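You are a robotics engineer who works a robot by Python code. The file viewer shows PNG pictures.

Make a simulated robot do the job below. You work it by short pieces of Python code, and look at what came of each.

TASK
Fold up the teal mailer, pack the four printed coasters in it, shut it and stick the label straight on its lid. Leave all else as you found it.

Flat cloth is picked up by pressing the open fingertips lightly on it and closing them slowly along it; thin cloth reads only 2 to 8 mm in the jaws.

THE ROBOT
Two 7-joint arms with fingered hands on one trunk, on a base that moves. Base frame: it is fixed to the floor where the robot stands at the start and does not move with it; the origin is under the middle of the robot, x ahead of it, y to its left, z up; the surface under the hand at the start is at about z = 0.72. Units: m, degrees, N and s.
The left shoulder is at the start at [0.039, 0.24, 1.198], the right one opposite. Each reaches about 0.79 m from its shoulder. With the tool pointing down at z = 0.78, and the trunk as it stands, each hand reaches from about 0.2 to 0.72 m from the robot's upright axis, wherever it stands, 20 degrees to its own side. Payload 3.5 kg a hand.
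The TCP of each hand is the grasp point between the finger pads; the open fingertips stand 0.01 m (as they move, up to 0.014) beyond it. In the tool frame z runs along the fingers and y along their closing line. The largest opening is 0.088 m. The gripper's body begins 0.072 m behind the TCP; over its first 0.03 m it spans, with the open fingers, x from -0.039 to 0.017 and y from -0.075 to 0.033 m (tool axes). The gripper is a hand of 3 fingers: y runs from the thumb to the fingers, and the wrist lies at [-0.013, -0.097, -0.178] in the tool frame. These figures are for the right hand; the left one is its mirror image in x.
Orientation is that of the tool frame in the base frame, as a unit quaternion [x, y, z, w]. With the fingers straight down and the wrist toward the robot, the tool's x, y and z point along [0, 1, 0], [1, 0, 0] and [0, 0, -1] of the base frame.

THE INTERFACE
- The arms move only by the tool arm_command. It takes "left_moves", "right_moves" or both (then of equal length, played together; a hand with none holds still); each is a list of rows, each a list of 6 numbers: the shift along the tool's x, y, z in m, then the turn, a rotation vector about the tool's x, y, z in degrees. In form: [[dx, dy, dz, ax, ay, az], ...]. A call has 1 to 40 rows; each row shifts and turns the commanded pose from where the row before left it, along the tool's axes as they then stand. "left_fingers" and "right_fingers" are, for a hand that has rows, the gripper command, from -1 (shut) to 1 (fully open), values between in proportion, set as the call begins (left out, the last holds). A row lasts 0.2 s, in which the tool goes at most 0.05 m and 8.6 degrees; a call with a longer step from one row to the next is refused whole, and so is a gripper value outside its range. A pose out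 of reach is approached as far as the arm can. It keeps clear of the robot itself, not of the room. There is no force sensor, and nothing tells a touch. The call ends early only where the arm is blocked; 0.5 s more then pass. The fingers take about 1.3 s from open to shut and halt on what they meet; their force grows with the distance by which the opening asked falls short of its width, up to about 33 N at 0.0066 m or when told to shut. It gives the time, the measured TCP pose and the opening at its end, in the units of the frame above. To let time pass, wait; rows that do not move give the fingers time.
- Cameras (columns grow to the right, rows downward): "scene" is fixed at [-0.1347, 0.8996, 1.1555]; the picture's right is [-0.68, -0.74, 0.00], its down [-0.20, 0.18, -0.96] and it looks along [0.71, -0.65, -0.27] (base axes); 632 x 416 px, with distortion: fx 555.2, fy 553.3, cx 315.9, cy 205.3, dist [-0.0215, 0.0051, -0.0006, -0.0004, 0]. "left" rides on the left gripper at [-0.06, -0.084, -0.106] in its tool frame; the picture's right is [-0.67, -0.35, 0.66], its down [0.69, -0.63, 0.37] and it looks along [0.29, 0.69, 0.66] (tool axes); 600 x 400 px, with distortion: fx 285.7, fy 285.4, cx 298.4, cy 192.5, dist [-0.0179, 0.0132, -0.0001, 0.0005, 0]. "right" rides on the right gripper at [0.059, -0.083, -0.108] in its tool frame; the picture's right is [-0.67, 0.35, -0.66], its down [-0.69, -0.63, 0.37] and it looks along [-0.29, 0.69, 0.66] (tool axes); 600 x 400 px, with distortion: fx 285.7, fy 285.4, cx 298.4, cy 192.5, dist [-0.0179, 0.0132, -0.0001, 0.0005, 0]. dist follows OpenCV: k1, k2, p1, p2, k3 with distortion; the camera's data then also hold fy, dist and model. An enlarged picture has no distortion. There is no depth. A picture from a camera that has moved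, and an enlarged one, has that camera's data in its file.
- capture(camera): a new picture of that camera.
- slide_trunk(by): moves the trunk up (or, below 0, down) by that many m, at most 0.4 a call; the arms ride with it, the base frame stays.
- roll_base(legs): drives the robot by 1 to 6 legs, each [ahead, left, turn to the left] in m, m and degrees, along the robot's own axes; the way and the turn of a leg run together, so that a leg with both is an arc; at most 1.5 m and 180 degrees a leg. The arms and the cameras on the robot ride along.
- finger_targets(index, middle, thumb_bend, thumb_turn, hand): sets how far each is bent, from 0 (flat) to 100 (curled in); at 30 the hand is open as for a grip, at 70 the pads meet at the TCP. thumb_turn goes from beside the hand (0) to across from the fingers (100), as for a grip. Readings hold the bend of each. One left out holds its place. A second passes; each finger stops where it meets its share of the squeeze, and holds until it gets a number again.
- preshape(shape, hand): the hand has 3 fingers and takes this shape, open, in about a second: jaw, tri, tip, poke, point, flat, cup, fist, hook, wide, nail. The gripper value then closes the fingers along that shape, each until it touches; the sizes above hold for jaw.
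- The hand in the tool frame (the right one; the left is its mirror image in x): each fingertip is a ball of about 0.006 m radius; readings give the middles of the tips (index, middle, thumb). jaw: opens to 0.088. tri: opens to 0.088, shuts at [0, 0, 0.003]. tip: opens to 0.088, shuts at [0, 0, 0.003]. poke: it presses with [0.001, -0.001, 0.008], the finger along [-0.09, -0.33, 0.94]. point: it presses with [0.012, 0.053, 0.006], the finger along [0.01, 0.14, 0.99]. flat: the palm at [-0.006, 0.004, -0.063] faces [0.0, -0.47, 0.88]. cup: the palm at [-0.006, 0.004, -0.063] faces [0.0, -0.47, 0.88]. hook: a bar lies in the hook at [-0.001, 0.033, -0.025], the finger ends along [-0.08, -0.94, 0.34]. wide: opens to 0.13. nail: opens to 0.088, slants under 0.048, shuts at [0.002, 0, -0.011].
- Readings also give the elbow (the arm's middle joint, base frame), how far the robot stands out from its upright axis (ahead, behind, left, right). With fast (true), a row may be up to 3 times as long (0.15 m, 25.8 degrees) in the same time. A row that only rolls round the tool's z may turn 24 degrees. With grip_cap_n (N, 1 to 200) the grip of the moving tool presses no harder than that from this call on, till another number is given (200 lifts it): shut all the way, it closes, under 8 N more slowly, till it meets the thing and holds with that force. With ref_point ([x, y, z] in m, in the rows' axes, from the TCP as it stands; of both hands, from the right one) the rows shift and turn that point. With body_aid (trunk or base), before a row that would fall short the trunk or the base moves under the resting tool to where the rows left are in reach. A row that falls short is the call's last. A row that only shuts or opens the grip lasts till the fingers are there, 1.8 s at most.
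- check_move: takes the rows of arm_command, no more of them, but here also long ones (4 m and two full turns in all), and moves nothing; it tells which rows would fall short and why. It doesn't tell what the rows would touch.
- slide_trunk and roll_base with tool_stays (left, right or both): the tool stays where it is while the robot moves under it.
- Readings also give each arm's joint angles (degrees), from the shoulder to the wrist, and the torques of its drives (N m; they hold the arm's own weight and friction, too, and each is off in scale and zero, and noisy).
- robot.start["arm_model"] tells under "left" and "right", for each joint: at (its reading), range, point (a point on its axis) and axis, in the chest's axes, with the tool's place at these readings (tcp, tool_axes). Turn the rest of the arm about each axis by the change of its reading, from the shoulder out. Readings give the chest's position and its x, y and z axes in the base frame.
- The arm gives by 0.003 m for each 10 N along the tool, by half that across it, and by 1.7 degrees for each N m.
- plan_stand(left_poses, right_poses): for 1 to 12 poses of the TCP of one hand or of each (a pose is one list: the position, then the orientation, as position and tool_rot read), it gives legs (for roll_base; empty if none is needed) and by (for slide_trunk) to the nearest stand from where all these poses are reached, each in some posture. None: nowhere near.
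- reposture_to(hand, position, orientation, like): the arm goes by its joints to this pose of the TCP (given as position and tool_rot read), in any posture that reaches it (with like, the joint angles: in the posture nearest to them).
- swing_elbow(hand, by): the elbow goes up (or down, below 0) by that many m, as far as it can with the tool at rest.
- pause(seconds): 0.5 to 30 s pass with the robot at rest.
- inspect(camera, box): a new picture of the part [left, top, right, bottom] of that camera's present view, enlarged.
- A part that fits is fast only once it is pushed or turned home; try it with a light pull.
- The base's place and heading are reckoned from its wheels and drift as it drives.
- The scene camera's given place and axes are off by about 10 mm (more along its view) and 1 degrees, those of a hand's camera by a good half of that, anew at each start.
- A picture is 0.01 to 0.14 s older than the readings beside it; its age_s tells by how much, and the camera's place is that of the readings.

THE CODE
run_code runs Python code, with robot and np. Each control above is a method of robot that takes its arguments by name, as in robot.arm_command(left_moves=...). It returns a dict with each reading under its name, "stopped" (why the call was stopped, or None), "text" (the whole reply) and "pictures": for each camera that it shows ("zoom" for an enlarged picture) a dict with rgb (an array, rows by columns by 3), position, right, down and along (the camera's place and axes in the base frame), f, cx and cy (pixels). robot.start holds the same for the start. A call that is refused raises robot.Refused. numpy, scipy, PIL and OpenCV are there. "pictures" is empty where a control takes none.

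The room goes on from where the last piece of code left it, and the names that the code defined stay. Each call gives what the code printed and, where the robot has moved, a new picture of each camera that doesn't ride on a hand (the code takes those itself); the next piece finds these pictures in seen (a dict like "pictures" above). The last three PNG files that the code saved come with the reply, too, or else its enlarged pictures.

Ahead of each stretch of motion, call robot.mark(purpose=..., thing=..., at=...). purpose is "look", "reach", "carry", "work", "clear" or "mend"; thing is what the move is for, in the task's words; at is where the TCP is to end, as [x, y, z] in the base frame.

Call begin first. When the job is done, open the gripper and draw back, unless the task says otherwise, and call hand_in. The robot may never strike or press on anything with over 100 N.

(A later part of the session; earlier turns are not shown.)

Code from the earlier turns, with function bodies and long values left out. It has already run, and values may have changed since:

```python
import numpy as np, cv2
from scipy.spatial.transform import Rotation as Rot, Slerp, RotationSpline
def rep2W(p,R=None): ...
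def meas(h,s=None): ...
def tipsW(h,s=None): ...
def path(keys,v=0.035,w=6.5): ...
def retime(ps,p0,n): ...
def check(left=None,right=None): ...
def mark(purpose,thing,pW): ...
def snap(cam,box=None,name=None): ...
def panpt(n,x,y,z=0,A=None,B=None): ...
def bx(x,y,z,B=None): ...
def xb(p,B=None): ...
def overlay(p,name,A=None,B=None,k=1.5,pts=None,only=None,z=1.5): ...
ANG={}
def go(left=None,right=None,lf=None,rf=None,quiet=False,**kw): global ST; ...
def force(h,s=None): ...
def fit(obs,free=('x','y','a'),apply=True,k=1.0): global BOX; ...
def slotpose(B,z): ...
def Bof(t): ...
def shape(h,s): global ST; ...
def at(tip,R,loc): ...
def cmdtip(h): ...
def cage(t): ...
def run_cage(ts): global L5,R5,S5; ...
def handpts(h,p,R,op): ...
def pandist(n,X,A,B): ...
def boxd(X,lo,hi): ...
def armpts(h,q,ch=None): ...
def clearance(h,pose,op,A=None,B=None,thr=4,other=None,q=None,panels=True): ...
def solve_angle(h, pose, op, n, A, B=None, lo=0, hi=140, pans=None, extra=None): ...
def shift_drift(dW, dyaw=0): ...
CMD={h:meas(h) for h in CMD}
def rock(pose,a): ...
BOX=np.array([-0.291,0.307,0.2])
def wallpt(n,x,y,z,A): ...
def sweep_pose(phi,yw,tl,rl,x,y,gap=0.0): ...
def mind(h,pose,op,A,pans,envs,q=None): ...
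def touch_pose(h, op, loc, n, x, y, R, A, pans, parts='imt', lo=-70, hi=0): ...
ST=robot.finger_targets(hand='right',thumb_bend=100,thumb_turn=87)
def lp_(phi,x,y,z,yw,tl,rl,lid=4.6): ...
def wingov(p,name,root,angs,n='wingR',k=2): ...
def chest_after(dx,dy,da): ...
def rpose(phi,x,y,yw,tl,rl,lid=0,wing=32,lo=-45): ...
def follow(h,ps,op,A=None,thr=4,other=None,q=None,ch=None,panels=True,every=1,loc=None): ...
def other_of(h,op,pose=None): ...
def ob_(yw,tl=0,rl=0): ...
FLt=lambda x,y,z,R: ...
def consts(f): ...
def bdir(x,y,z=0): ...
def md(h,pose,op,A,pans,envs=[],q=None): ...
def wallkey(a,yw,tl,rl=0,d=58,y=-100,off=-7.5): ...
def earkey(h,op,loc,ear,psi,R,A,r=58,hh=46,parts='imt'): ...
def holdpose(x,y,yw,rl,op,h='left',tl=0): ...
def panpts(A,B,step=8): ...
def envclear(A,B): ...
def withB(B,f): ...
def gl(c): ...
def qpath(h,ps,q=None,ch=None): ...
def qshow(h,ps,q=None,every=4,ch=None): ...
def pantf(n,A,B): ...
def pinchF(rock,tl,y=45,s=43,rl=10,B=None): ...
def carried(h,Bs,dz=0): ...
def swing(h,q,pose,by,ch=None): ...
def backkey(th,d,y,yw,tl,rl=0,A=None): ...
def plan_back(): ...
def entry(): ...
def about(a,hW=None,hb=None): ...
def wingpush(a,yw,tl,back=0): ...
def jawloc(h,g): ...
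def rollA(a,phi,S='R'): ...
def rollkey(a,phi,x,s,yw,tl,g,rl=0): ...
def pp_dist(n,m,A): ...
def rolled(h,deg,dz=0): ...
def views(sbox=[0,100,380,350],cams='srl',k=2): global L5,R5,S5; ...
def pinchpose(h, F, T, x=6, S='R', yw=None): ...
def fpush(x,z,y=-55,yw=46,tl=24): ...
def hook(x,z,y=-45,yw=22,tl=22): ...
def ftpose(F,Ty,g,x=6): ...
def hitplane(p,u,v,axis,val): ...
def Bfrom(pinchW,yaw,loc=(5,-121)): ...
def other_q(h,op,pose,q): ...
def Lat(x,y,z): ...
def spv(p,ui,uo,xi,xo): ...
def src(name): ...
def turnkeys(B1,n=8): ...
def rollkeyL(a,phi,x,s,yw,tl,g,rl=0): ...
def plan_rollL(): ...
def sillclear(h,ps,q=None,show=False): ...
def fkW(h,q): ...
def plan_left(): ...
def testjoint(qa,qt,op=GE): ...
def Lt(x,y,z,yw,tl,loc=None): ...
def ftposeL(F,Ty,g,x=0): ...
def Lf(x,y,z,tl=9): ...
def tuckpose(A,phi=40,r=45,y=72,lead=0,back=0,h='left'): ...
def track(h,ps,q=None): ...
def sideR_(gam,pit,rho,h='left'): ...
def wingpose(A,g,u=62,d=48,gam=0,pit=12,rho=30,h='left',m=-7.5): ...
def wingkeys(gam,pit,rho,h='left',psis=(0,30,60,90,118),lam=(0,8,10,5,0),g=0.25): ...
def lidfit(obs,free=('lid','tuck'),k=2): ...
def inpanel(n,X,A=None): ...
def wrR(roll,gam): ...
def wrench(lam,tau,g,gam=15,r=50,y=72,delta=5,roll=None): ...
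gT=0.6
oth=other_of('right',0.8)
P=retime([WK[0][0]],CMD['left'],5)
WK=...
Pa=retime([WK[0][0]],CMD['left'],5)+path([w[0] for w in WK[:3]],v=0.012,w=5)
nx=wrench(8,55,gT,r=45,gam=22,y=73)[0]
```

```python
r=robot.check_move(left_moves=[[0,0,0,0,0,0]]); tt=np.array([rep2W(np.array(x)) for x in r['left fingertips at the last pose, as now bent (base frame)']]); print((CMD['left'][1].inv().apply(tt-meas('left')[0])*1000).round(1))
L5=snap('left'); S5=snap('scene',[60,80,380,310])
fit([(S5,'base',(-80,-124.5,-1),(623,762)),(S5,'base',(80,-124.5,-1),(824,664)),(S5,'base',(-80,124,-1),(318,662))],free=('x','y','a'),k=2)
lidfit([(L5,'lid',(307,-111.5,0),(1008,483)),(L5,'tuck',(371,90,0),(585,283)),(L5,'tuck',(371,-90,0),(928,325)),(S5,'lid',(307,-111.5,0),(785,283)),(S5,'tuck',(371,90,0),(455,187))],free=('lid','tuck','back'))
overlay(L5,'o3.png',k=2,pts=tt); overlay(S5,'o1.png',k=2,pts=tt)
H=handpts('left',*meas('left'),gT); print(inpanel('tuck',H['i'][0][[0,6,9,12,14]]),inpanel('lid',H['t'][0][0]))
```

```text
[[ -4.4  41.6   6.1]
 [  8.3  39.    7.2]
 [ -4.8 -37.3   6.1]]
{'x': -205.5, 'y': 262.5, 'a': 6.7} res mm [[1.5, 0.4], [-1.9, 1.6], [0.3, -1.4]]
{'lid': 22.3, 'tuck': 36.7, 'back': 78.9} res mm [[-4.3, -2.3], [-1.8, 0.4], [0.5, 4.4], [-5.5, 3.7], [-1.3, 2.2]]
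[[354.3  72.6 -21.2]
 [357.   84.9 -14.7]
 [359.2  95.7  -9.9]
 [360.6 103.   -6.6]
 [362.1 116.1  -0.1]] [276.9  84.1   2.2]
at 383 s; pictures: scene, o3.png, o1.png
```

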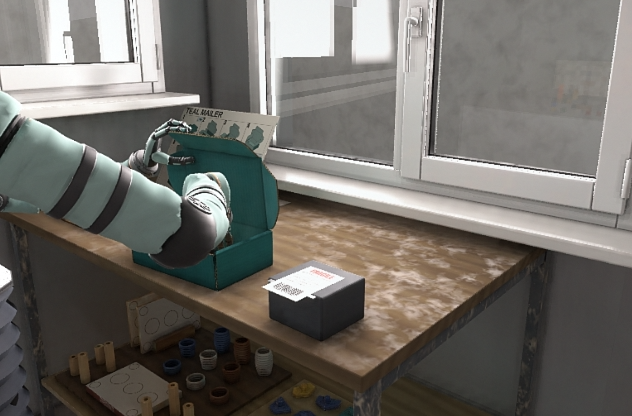

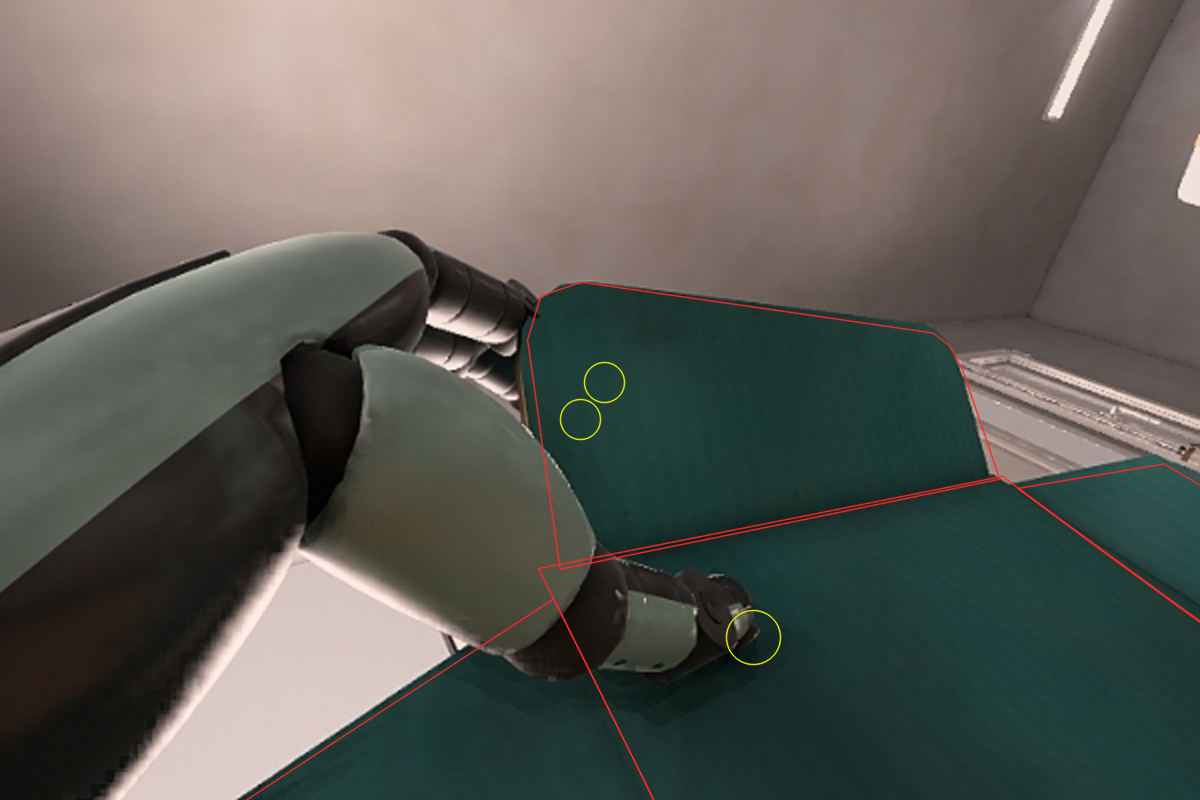

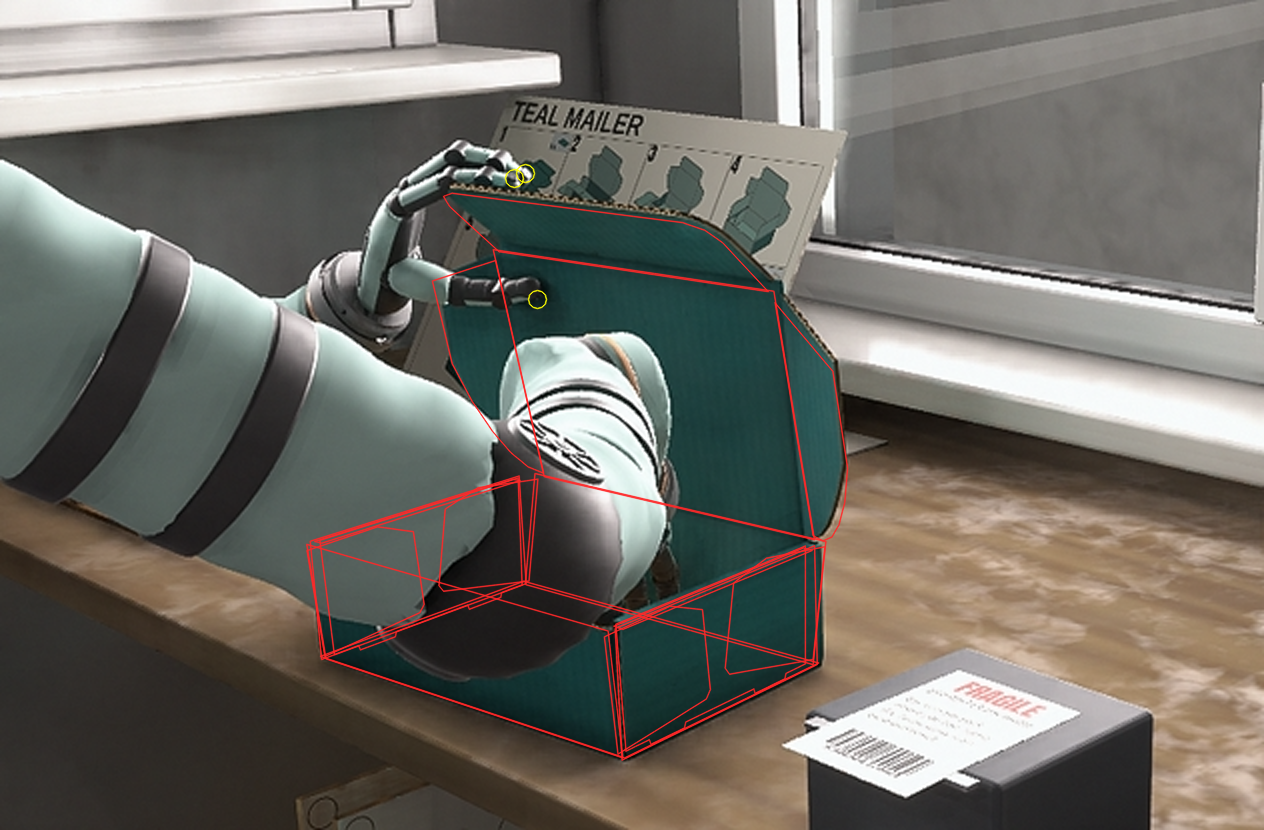

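```python
BOX[:]=[-0.2105,0.2578,6.9]; ANG['back']=84.6
lidfit([(L5,'lid',(307,-111.5,0),(1008,483)),(L5,'tuck',(371,90,0),(585,283)),(L5,'tuck',(371,-90,0),(928,325)),(S5,'lid',(307,-111.5,0),(785,283)),(S5,'tuck',(371,90,0),(455,187))],free=('lid','tuck'))
WK=[wrench(7,62,gT,r=44,gam=21,y=72,delta=7),wrench(6,76,gT,r=43,gam=20,y=71,delta=7),wrench(6,90,gT,r=42,gam=20,y=70,roll=123)]
for w in WK: print(np.round(w[2],1),xb(w[0][0]).round())
follow('left',[w[0] for w in WK],gT,A=[w[1] for w in WK],thr=6,other=oth)
Pa=path([CMD['left']]+[w[0] for w in WK],v=0.008,w=5); print(track('left',Pa))
mark('work','mailer: crease its tuck flap',WK[-1][0][0])
go(left=Pa)
ANG.update(lid=10,tuck=84)
print(force('left')[0],force('right')[0],ST['left_fingertips'])
views([60,80,380,310],'sl',k=2)
```

```text
{'lid': 12.0, 'tuck': 42.0} res mm [[-6.3, -4.7], [0.6, -1.1], [0.3, 3.1], [-2.6, 1.2], [0.3, 0.2]]
[111.   -7.4 117.5] [ 69.  81. 230.]
[116.   -7.  110.4] [ 67.  81. 222.]
[123.  -10.3 103.2] [ 66.  81. 212.]
0 [ 69  81 230] [ 54  17  -5  44 -60  92  23]  t0-lid:-6 t7-wingL:4 i13-tuck:-1
1 [ 67  81 222] [ 58  18  -8  37 -62 100  13]  t0-lid:-6 t7-wingL:4 i13-tuck:-1
2 [ 66  81 212] [ 62  19 -11  28 -66 108   1]  t2-lid:-6 t7-wingL:0 i13-tuck:-0
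{'err': np.float64(0.0), 'lim': 26, 'q6': (87, 108), 'step': 6, 'q': [62, 19, -11, 28, -66, 108, 1]}
left W [-0.1536  0.346   0.934 ] err mm [ 0.7 -0.2  1.3] rot [-0.2  0.   0.1] gap 0.0725 bend [37.0, 37.0, 37.0, 100.0] q [ 60  19 -11  32 -65 106   4] elbow [-0.45  0.54  0.94]
right W [-0.1972  0.211   0.7306] err mm [ 4.1 -1.4  8. ] rot [ 0.5 -1.3 -0.2] gap 0.0817 bend [30.0, 30.0, 33.0, 97.0] q [ 57  31 -52  80  59 -60  35] elbow [-0.47 -0.06  0.93]
[-4.1 -0.9  4.9] [ 2.  -2.1 20.2] [[-0.0055, 0.0424, 0.0041], [0.0097, 0.0423, 0.0024], [0.0047, -0.043, 0.0022]]
at 385 s; pictures: scene, o1.png, o3.png
```

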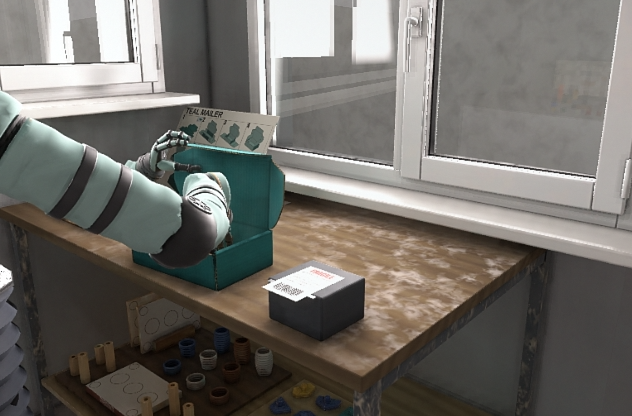

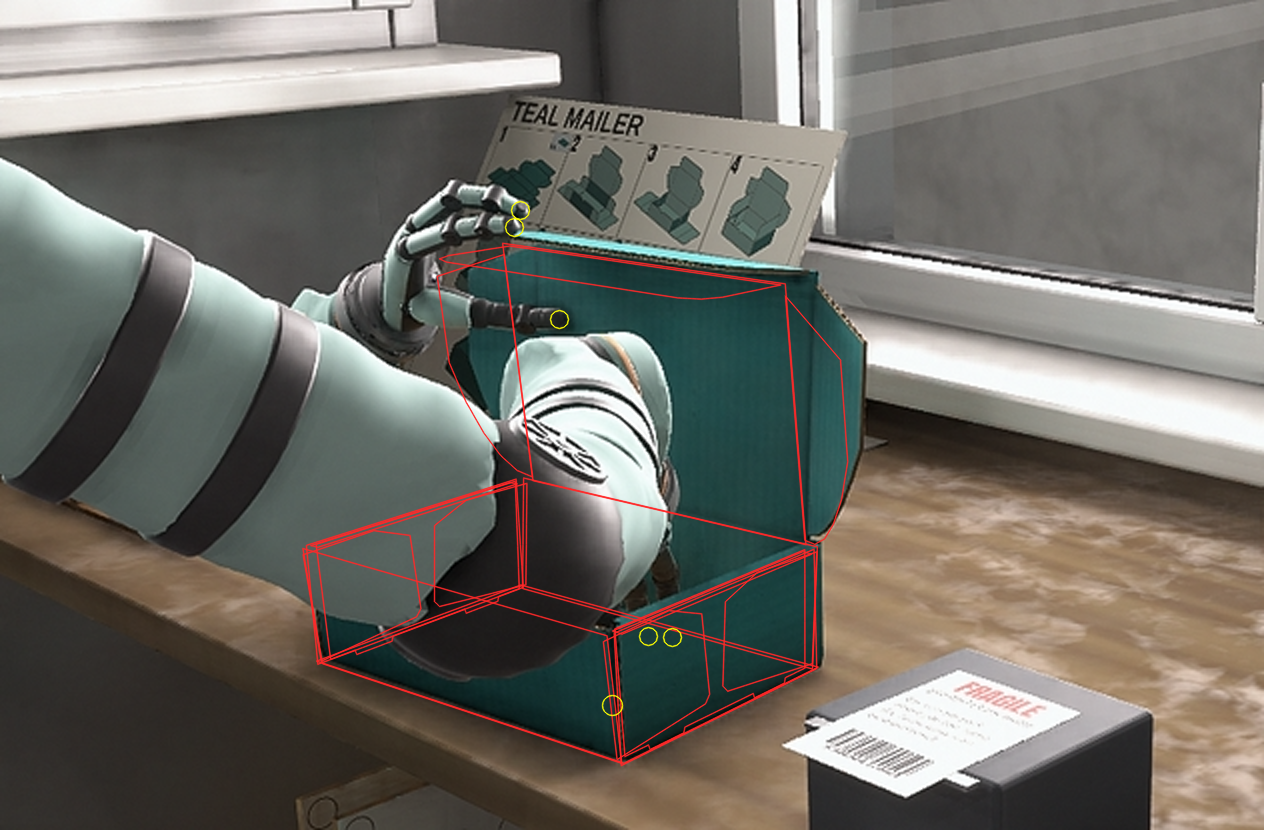

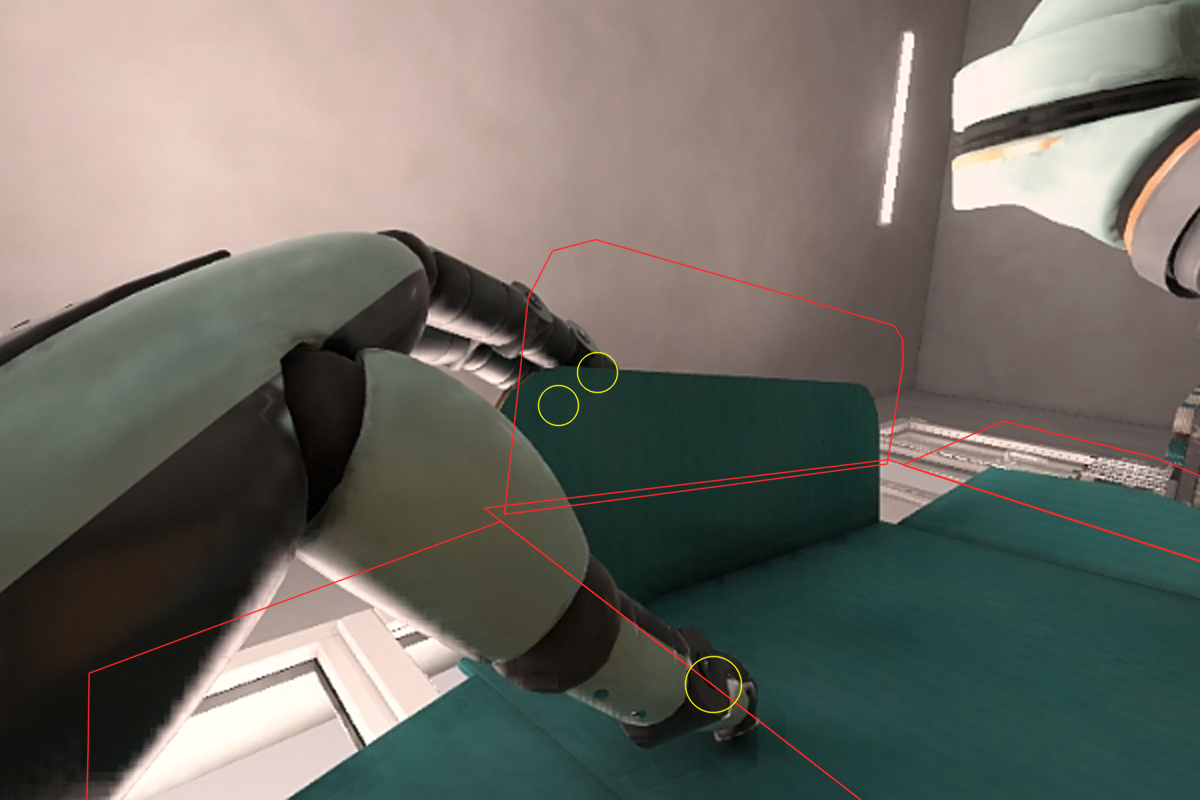

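```python
ANG.update(lid=-3,tuck=88)
lidfit([(L5,'tuck',(307,-107,0),(880,521)),(L5,'tuck',(371,-90,0),(856,384)),(L5,'tuck',(371,90,0),(542,369)),(S5,'lid',(307,-111.5,0),(818,271)),(L5,'wingR',(279,-176,0),(988,467))],free=('lid','tuck','wingR'))
overlay(L5,'o3.png',k=2,pts=tipsW('left')); overlay(S5,'o1.png',k=2,pts=tipsW('left'))
H=handpts('left',*meas('left'),0.64); print(inpanel('tuck',H['i'][0][[0,3,6,9,12,14]]),inpanel('tuck',H['m'][0][[0,6,12]]),inpanel('lid',tipsW('left')[2]))
```

```text
{'lid': -0.5, 'tuck': 84.3, 'wingR': 24.3} res mm [[-3.6, -0.4], [-0.8, 1.2], [1.2, -2.7], [0.6, 2.4], [-3.5, 0.2]]
[[368.8  69.6  -5.1]
 [371.2  77.4  -2.5]
 [372.8  82.6  -0.8]
 [375.7  94.    2.1]
 [377.7 101.6   4.1]
 [380.4 115.4   8.5]] [[359.8  72.8 -15.4]
 [368.2  87.1 -17.5]
 [376.8 105.6 -18. ]] [258.3  88.    3.8]
at 385 s; pictures: o3.png, o1.png
```

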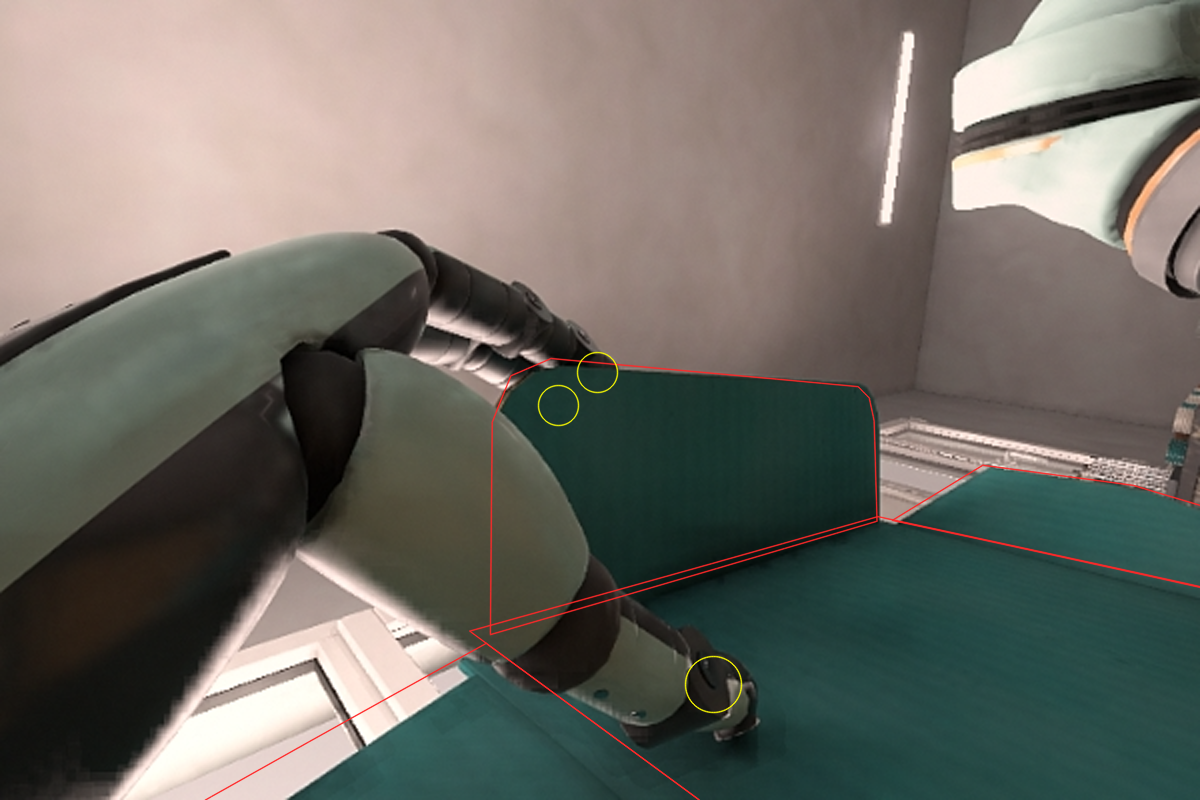

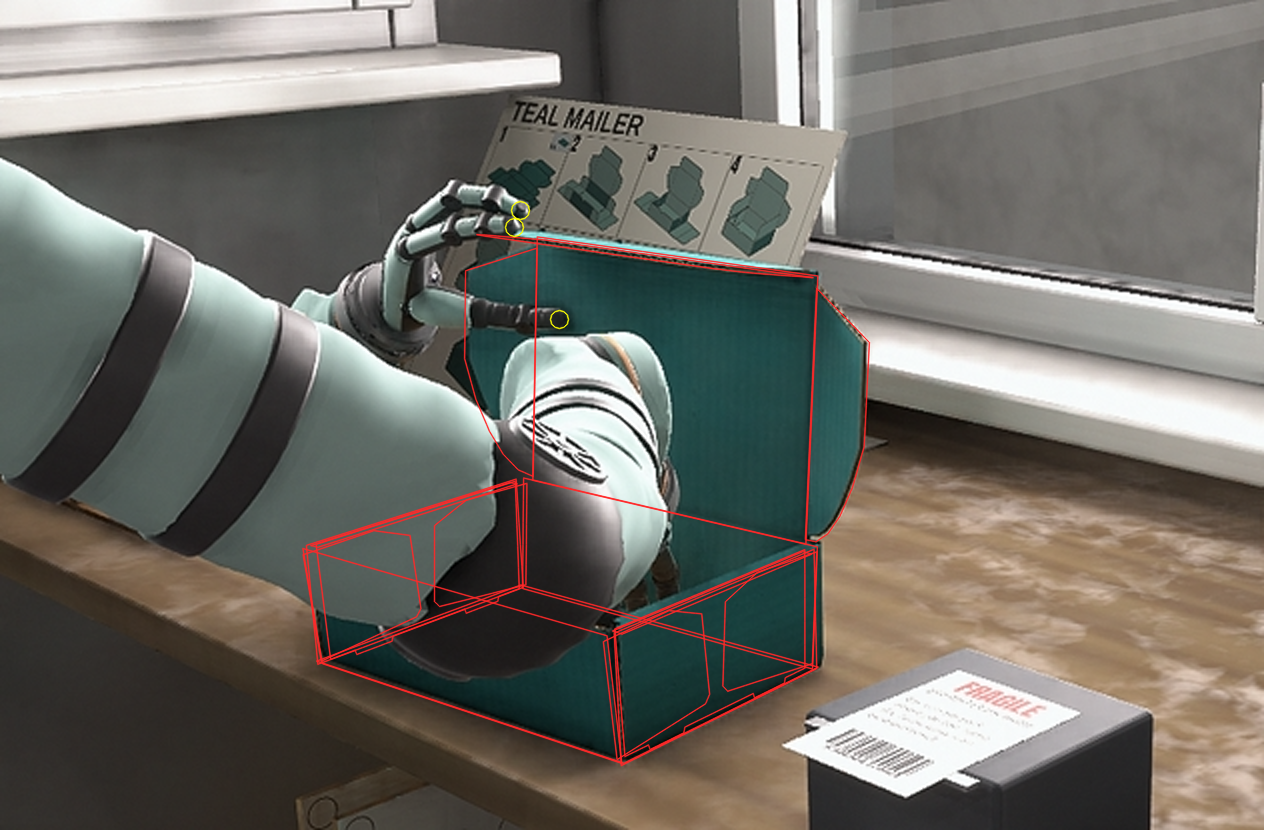

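```python
pc,Rc=CMD['left']; il=np.array(ST['left_fingertips'][0]); tipc=pc+Rc.apply(il)
def rollby(R,deg): return Rot.from_rotvec(bdir(0,-1000)/np.linalg.norm(bdir(0,-1000))*np.radians(deg))*R
print(np.round(xb(tipc)),np.round(bdir(1000,0),2))
k1=at(tipc+bdir(1.5,0)+[0,0,-0.0125],rollby(Rc,-4),il)
Pa=retime([k1],CMD['left'],3); print(np.round(xb(k1[0]+k1[1].apply(ST['left_fingertips'][2]))),np.round(xb(pc+Rc.apply(ST['left_fingertips'][2]))),track('left',Pa))
go(left=Pa)
ANG.update(lid=0,tuck=95)
print(force('left')[0],force('right')[0],ST['left_fingertips'])
views([60,80,380,310],'sl',k=2)
```

```text
[ 42.  68. 245.] [0.99 0.12 0.  ]
[ 90.  88. 163.] [ 93.  88. 179.] {'err': np.float64(0.0), 'lim': 25, 'q6': (107, 107), 'step': 0, 'q': [61, 18, -11, 28, -65, 107, 4]}
left W [-0.1536  0.3463  0.9209] err mm [1.5 0.2 2.3] rot [-0.1 -0.3  0.1] gap 0.0699 bend [37.0, 37.0, 38.0, 98.0] q [ 60  18 -11  30 -64 105   5] elbow [-0.46  0.54  0.94]
right W [-0.197   0.2111  0.7306] err mm [ 4.3 -1.3  8. ] rot [ 0.5 -1.3 -0.2] gap 0.0865 bend [30.0, 30.0, 29.0, 97.0] q [ 57  31 -52  80  59 -60  35] elbow [-0.47 -0.06  0.93]
[-2.7 -1.6  3.5] [ 1.8 -2.2 20.9] [[-0.005, 0.0429, 0.003], [0.0097, 0.0423, 0.0024], [0.0001, -0.043, 0.0024]]
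at 386 s; pictures: scene, o1.png, o3.png
```

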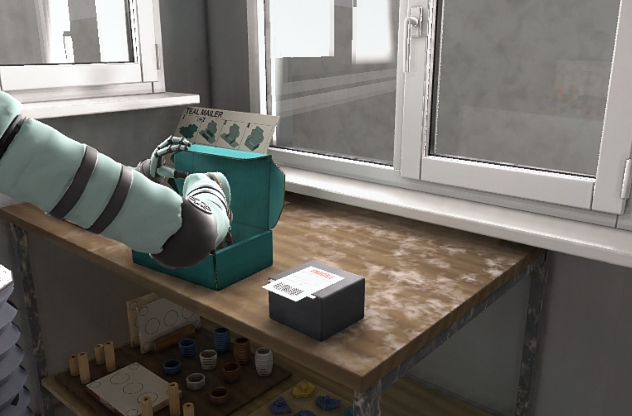

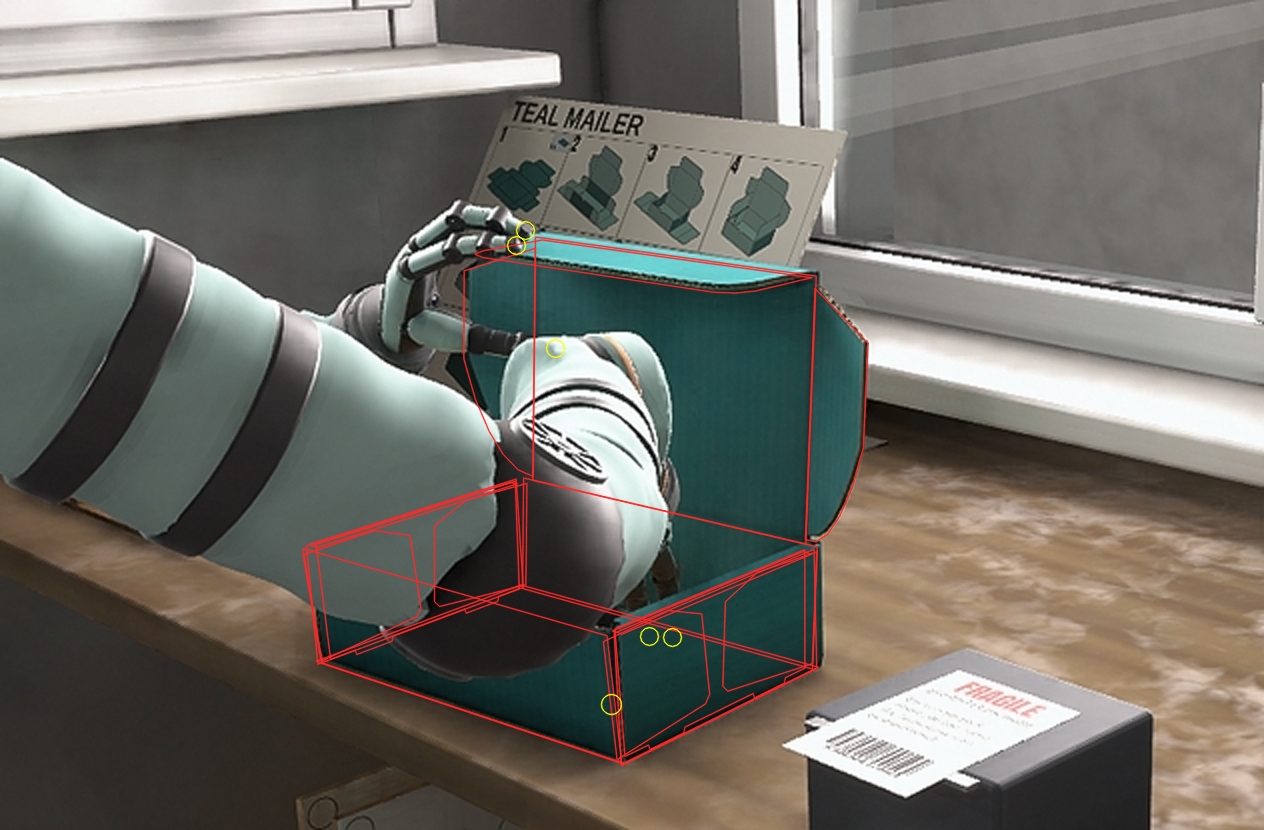

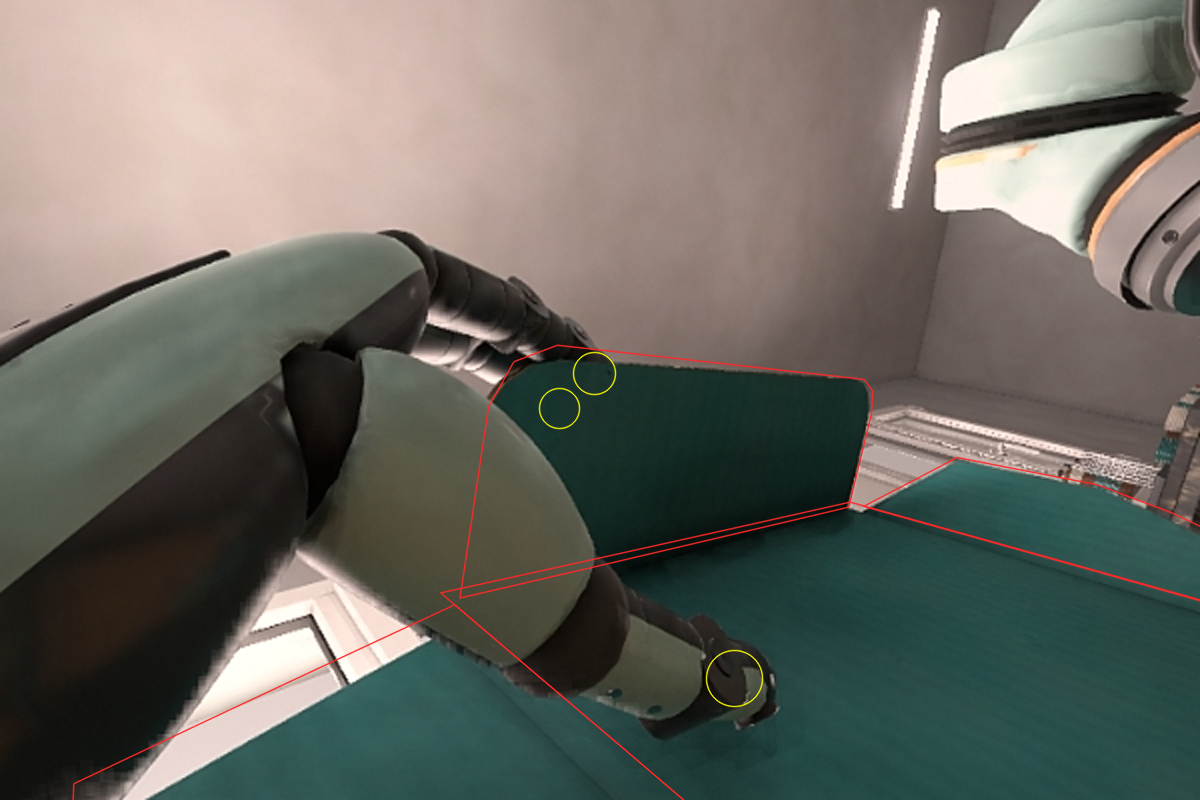

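```python
def wingtouch(A,g,u=62,d=48,gam=8,pit=18,rho=35,h='left',extra=0):
    sg=1 if h=='left' else -1; n='wingL' if h=='left' else 'wingR'
    R=sideR_(gam,pit,rho,h); loc=jawloc(h,g)[1]
    for m in np.arange(-45,0.1,0.5):
        pose=at(panpt(n,152.5+u,sg*(111.5+d),m,A),R,loc); H=handpts(h,*pose,g)
        if (pandist(n,H['t'][0],A,BOX)-H['t'][1]).min()<=0: break
    return at(panpt(n,152.5+u,sg*(111.5+d),m+extra,A),R,loc)
def lidgap(pose,g,A,h='left'):
    H=handpts(h,*pose,g); X=np.r_[H['i'][0],H['m'][0]]; r=np.r_[H['i'][1],H['m'][1]]; Rl,t=pantf('lid',A,BOX); Lc=Rl.inv().apply(X-t); ins=np.abs(Lc[:,1])<0.1115
    return round((-Lc[ins,2]-r[ins]-0.0015).min()*1000,1) if ins.any() else None
ANG.update(lid=1,tuck=54)
TW=[(0,1,44),(30,9,46),(60,10,48),(90,5,48),(112,0,48)]
AW=[dict(ANG,lid=l,wingL=p) for p,l,d in TW]
KW=[wingtouch(A_,gT,d=d) for A_,(p,l,d) in zip(AW,TW)]
tl0=jawloc('left',gT)[1]
for k,A_ in zip(KW,AW): print(A_['wingL'],xb(k[0]+k[1].apply(tl0)).round(),lidgap(k,gT,A_),clearance('left',k,gT,A=A_,thr=8,other=oth))
for psi,g in [(135,0.05),(150,-0.2),(156,-0.3),(156,-0.4)]:
    A_=dict(ANG,lid=-1,wingL=psi); k=wingtouch(A_,g,gam=2); print(psi,g,xb(k[0]).round(),lidgap(k,g,A_),clearance('left',k,g,A=A_,thr=8,other=oth))
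pc,Rc=CMD['left']
def Wi(x,y,z,R): return at(bx(x,y,z),R,il)
t0=xb(KW[0][0]+KW[0][1].apply(tl0))
def Wt(x,y,z,R): return at(bx(x,y,z),R,tl0)
KO=[CMD['left'],Wi(50,72,256,wrR(110,20)),Wi(58,100,280,wrR(98,18)),Wi(72,160,280,wrR(82,15)),Wt(82,208,165,sideR_(10,10,55)),Wt(t0[0]+8,198,t0[2]+4,sideR_(8,18,38)),Wt(t0[0]+8,t0[1]+4,t0[2],KW[0][1])]
PO=path(KO,v=[0.014,0.02,0.028,0.03,0.022,0.016],w=7)
follow('left',PO,gT,thr=9,other=oth,loc=tl0)
print(track('left',PO),track('left',PO+path([KO[-1]]+KW)),sillclear('left',PO+path([KO[-1]]+KW)))
```

```text
0 [101. 156. 135.] None t7-wingL:-0
30 [ 66. 155. 135.] None t0-wingL:-0
60 [ 43. 142. 133.] None t0-wingL:-1
90 [ 39. 118. 137.] 10.0 t0-wingL:-1
112 [ 45. 100. 140.] -0.9 t0-wingL:-0 i8-lid:-2 i8-wingL:-1
135 0.05 [ 79.  80. 157.] -11.1 t0-wingL:-0 i11-lid:-7 i13-wingL:-7 m0-lid:4
150 -0.2 [ 83.  72. 153.] -8.6 t0-wingL:-0 i14-lid:-7 i14-wingL:-7 m0-lid:5 m15-wingL:8
156 -0.3 [ 85.  70. 151.] -6.8 t0-wingL:0 i14-lid:-7 i15-wingL:-6 m0-lid:5
156 -0.4 [ 84.  70. 150.] -8.3 t0-wingL:-0 i14-lid:-7 i15-wingL:-6 m0-lid:2 m15-wingL:7
0 [ 83  86 170] [ 58  18  -9  34 -62 101  12]  t0-lid:3 m0-tuck:2
1 [ 81  86 179] [ 55  18  -7  40 -60  96  20]  t0-lid:6 i0-tuck:4 m8-tuck:-7
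2 [ 77  94 191] [ 52  18  -5  46 -57  90  30]  i3-tuck:-6 m5-tuck:5
3 [ 73 108 198] [ 50  19  -3  51 -55  86  40]  i1-tuck:5
4 [ 70 125 197] [ 48  20  -2  52 -54  84  46]  
5 [ 68 145 197] [ 46  21  -1  54 -52  82  52]  
6 [ 65 161 196] [ 45  23   0  55 -51  80  59]  
7 [ 65 174 194] [ 44  24   0  57 -50  77  66]  
8 [ 67 187 188] [ 43  26  -1  56 -49  75  73]  
9 [ 71 198 181] [ 44  28  -2  54 -50  73  79]  
10 [ 77 205 173] [ 45  30  -4  52 -50  71  84]  
11 [ 82 208 165] [ 46  31  -5  51 -51  68  90]  
12 [ 91 206 156] [ 47  32  -8  49 -52  63  98]  
13 [102 203 145] [ 50  32 -11  46 -53  59 105]  
14 [109 198 139] [ 51  32 -13  44 -54  57 110]  
15 [111 190 137] [ 52  31 -13  44 -54  55 112]  
16 [111 176 136] [ 52  30 -14  45 -55  52 114]  
17 [109 160 135] [ 51  29 -14  47 -55  49 115]  t5-wingL:8
{'err': np.float64(0.0), 'lim': 32, 'q6': (49, 101), 'step': 10, 'q': [51, 29, -14, 47, -55, 49, 115]} {'err': np.float64(0.0), 'lim': 32, 'q6': (28, 101), 'step': 10, 'q': [40, 29, -20, 74, -57, 29, 132]} (175, 13, array([-0.5 ,  0.62,  0.92]), array([ 40.,  29., -20.,  74., -57.,  29., 132.]), np.float64(0.0001))
at 386 s; pictures: none, as the robot has not moved
```

```python
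for psi in (112,125,140,156):
  for gam,rho in ((0,30),(-6,30),(-6,22)):
    A_=dict(ANG,lid=0,wingL=psi); out=[]
    for g in (0.6,0.3,0,-0.3,-0.5):
        k=wingtouch(A_,g,gam=gam,rho=rho,pit=18); out.append(lidgap(k,g,A_))
    print(psi,gam,rho,out,np.round(qpath('left',[k],[40,29,-20,74,-57,29,132])[0][0]))
```

```text
112 0 30 [np.float64(2.6), np.float64(-5.1), np.float64(-12.8), np.float64(-22.3), np.float64(-29.3)] [ 40.  32. -23.  73. -56.  36. 134.]
112 -6 30 [np.float64(2.2), np.float64(-4.4), np.float64(-13.1), np.float64(-23.3), np.float64(-30.2)] [ 44.  32. -23.  66. -56.  46. 128.]
112 -6 22 [np.float64(9.5), np.float64(1.7), np.float64(-8.2), np.float64(-19.5), np.float64(-27.0)] [ 44.  35. -28.  70. -56.  38. 142.]
125 0 30 [np.float64(4.6), np.float64(-2.3), np.float64(-9.2), np.float64(-18.5), np.float64(-25.5)] [ 42.  31. -23.  71. -57.  35. 133.]
125 -6 30 [np.float64(4.6), np.float64(-1.8), np.float64(-9.3), np.float64(-19.5), np.float64(-26.4)] [ 45.  30. -24.  65. -56.  46. 128.]
125 -6 22 [np.float64(11.2), np.float64(4.2), np.float64(-4.4), np.float64(-15.7), np.float64(-23.2)] [ 45.  34. -28.  69. -56.  38. 142.]
140 0 30 [np.float64(7.0), np.float64(2.6), np.float64(-4.0), np.float64(-11.7), np.float64(-18.8)] [ 43.  29. -23.  69. -57.  35. 133.]
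140 -6 30 [np.float64(9.9), np.float64(3.8), np.float64(-2.5), np.float64(-12.8), np.float64(-19.6)] [ 47.  29. -24.  62. -56.  46. 127.]
140 -6 22 [np.float64(16.4), np.float64(9.7), np.float64(2.3), np.float64(-8.9), np.float64(-16.4)] [ 47.  32. -29.  66. -56.  38. 141.]
156 0 30 [np.float64(15.0), np.float64(9.1), np.float64(3.2), np.float64(-1.5), np.float64(-8.5)] [ 46.  27. -23.  65. -57.  37. 131.]
156 -6 30 [np.float64(17.2), np.float64(12.9), np.float64(7.2), np.float64(-2.6), np.float64(-9.4)] [ 50.  27. -24.  57. -56.  47. 125.]
156 -6 22 [np.float64(25.1), np.float64(18.8), np.float64(12.5), np.float64(1.3), np.float64(-6.2)] [ 49.  30. -29.  62. -56.  39. 139.]
at 386 s; pictures: none, as the robot has not moved
```

```python
KO=[CMD['left'],Wi(52,72,260,wrR(110,20)),Wi(62,100,286,wrR(98,18)),Wi(72,160,282,wrR(82,15)),Wt(82,208,165,sideR_(10,10,55)),Wt(t0[0]+8,198,t0[2]+4,sideR_(8,18,38)),Wt(t0[0]+7,t0[1]+3,t0[2],KW[0][1])]
PO=path(KO,v=[0.014,0.02,0.028,0.03,0.022,0.018],w=7)
_=check(left=PO)
mark('reach','mailer: left wing of the lid',PO[-1][0])
go(left=PO)
print(force('right')[0],ST['left_fingertips'])
views([60,80,380,310],'sl',k=2)
```

```text
every row is in reach
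left fingertips at the last pose, as now bent (base frame): [[1.015, 0.228, 0.905], [1.021, 0.223, 0.894], [1.006, 0.297, 0.855]]
left W [-0.0874  0.4317  0.8777] err mm [ 0.5  0.6 -1.1] rot [-0.1 -0.3  0.2] gap 0.0708 bend [38.0, 37.0, 38.0, 98.0] q [ 50  28 -13  50 -57  48 117] elbow [-0.49  0.61  0.92]
right W [-0.1981  0.2121  0.7321] err mm [ 3.2 -0.3  9.5] rot [ 0.5 -1.3 -0.3] gap 0.0768 bend [30.0, 30.0, 38.0, 97.0] q [ 57  31 -52  80  59 -60  35] elbow [-0.47 -0.06  0.94]
[ 2.7 -2.  20.5] [[-0.0048, 0.0407, 0.0044], [0.0097, 0.0423, 0.0024], [-0.0004, -0.042, 0.0017]]
at 391 s; pictures: scene, o1.png, o3.png
```

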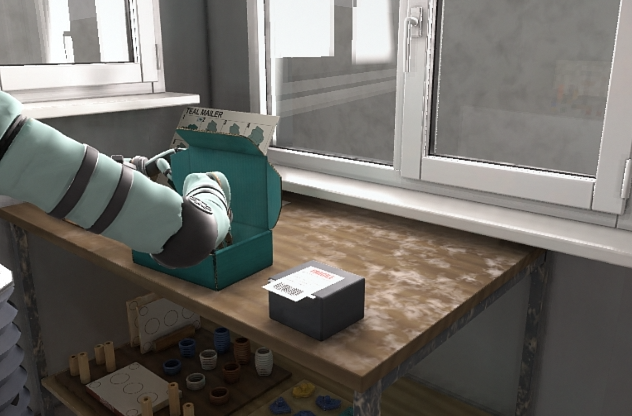

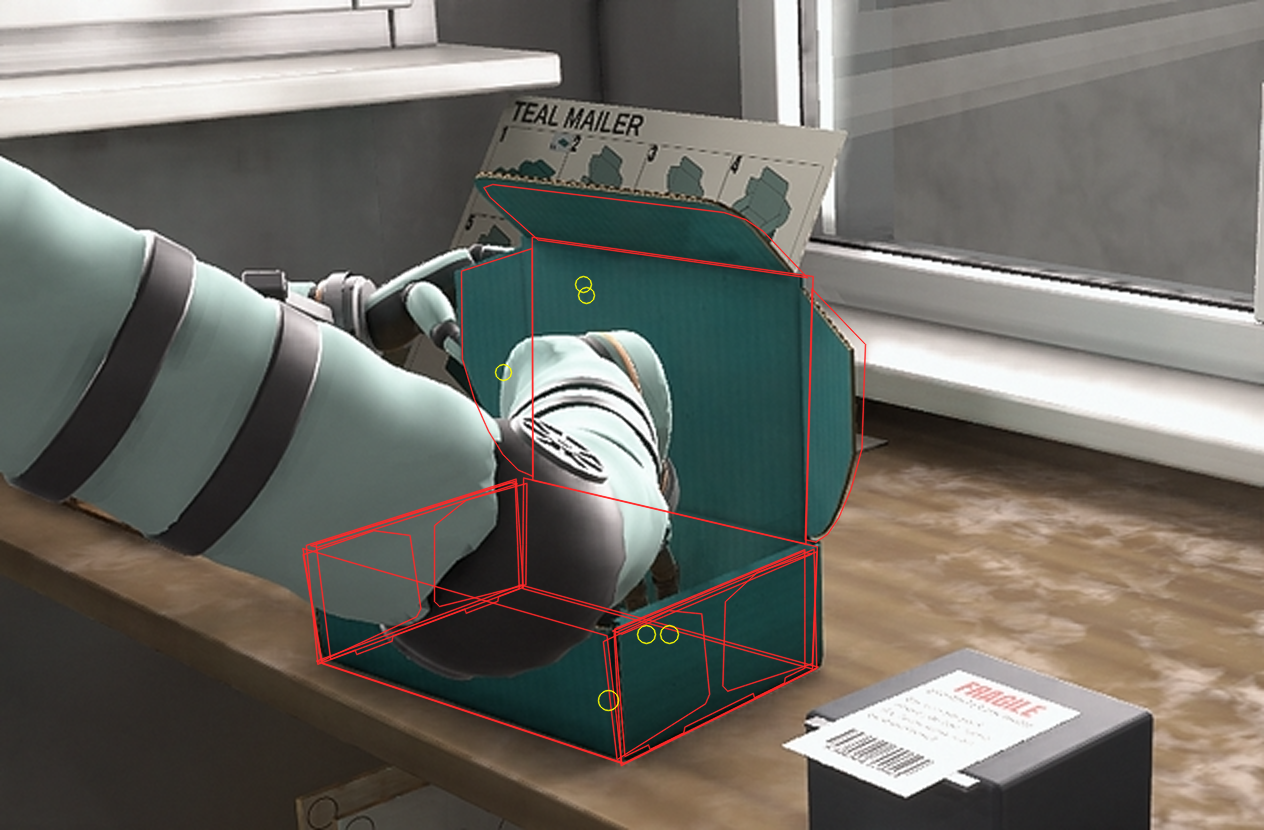

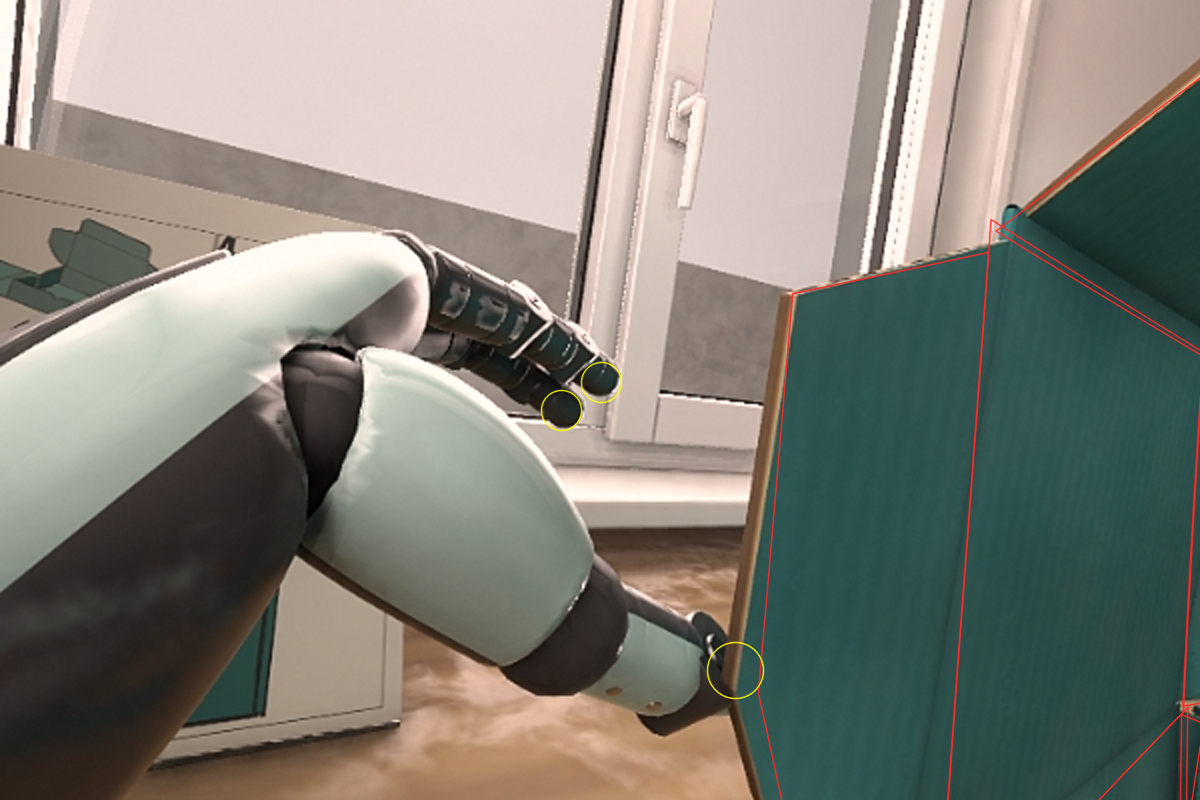

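```python
ANG.update(lid=3,tuck=50,wingR=29)
TW=[(5,5,44,8,35),(30,11,46,7,34),(60,12,48,5,32),(90,7,48,2,30),(115,2,48,0,28),(135,0,48,-3,27)]
AW=[dict(ANG,lid=l,wingL=p) for p,l,d,ga,ro in TW]
KW=[wingtouch(A_,gT,d=d,gam=ga,rho=ro) for A_,(p,l,d,ga,ro) in zip(AW,TW)]
for k,A_ in zip(KW,AW): print(A_['wingL'],xb(k[0]).round(),lidgap(k,gT,A_),clearance('left',k,gT,A=A_,thr=6,other=oth))
PW=path([CMD['left']]+KW,v=0.016); print(track('left',PW),len(PW))
mark('work','mailer: fold the left wing of its lid in',PW[-1][0])
go(left=PW)
ANG.update(lid=-3,wingL=128)
print(force('left')[0],force('right')[0],ST['left_fingertips'])
views([60,80,380,310],'sl',k=2)
```

```text
5 [125. 155. 159.] None t7-wingL:-0
30 [ 99. 153. 157.] None t0-wingL:-0
60 [ 77. 140. 153.] None t0-wingL:-0
90 [ 73. 115. 155.] 13.7 t0-wingL:-0
115 [ 80.  93. 158.] 6.6 t0-wingL:-0 i11-lid:6
135 [ 90.  76. 158.] 10.2 t0-wingL:-0
{'err': np.float64(0.0), 'lim': 33, 'q6': (35, 46), 'step': 4, 'q': [48, 28, -23, 62, -60, 41, 136]} 12
left W [-0.1301  0.3449  0.8789] err mm [0.5 0.4 0.4] rot [-0.2 -0.2 -0.3] gap 0.0726 bend [38.0, 37.0, 38.0, 98.0] q [ 49  29 -24  63 -58  40 135] elbow [-0.5   0.61  0.91]
right W [-0.1978  0.2106  0.7296] err mm [ 3.5 -1.9  7. ] rot [ 0.5 -1.1  0.2] gap 0.0816 bend [30.0, 24.0, 34.0, 97.0] q [ 57  31 -52  80  59 -60  34] elbow [-0.48 -0.06  0.93]
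[ 0.8 -0.2  2.6] [-6.1 -1.7 18.9] [[-0.0048, 0.0407, 0.0044], [0.0097, 0.0423, 0.0024], [-0.0014, -0.0454, 0.0019]]
at 395 s; pictures: scene, o1.png, o3.png
```

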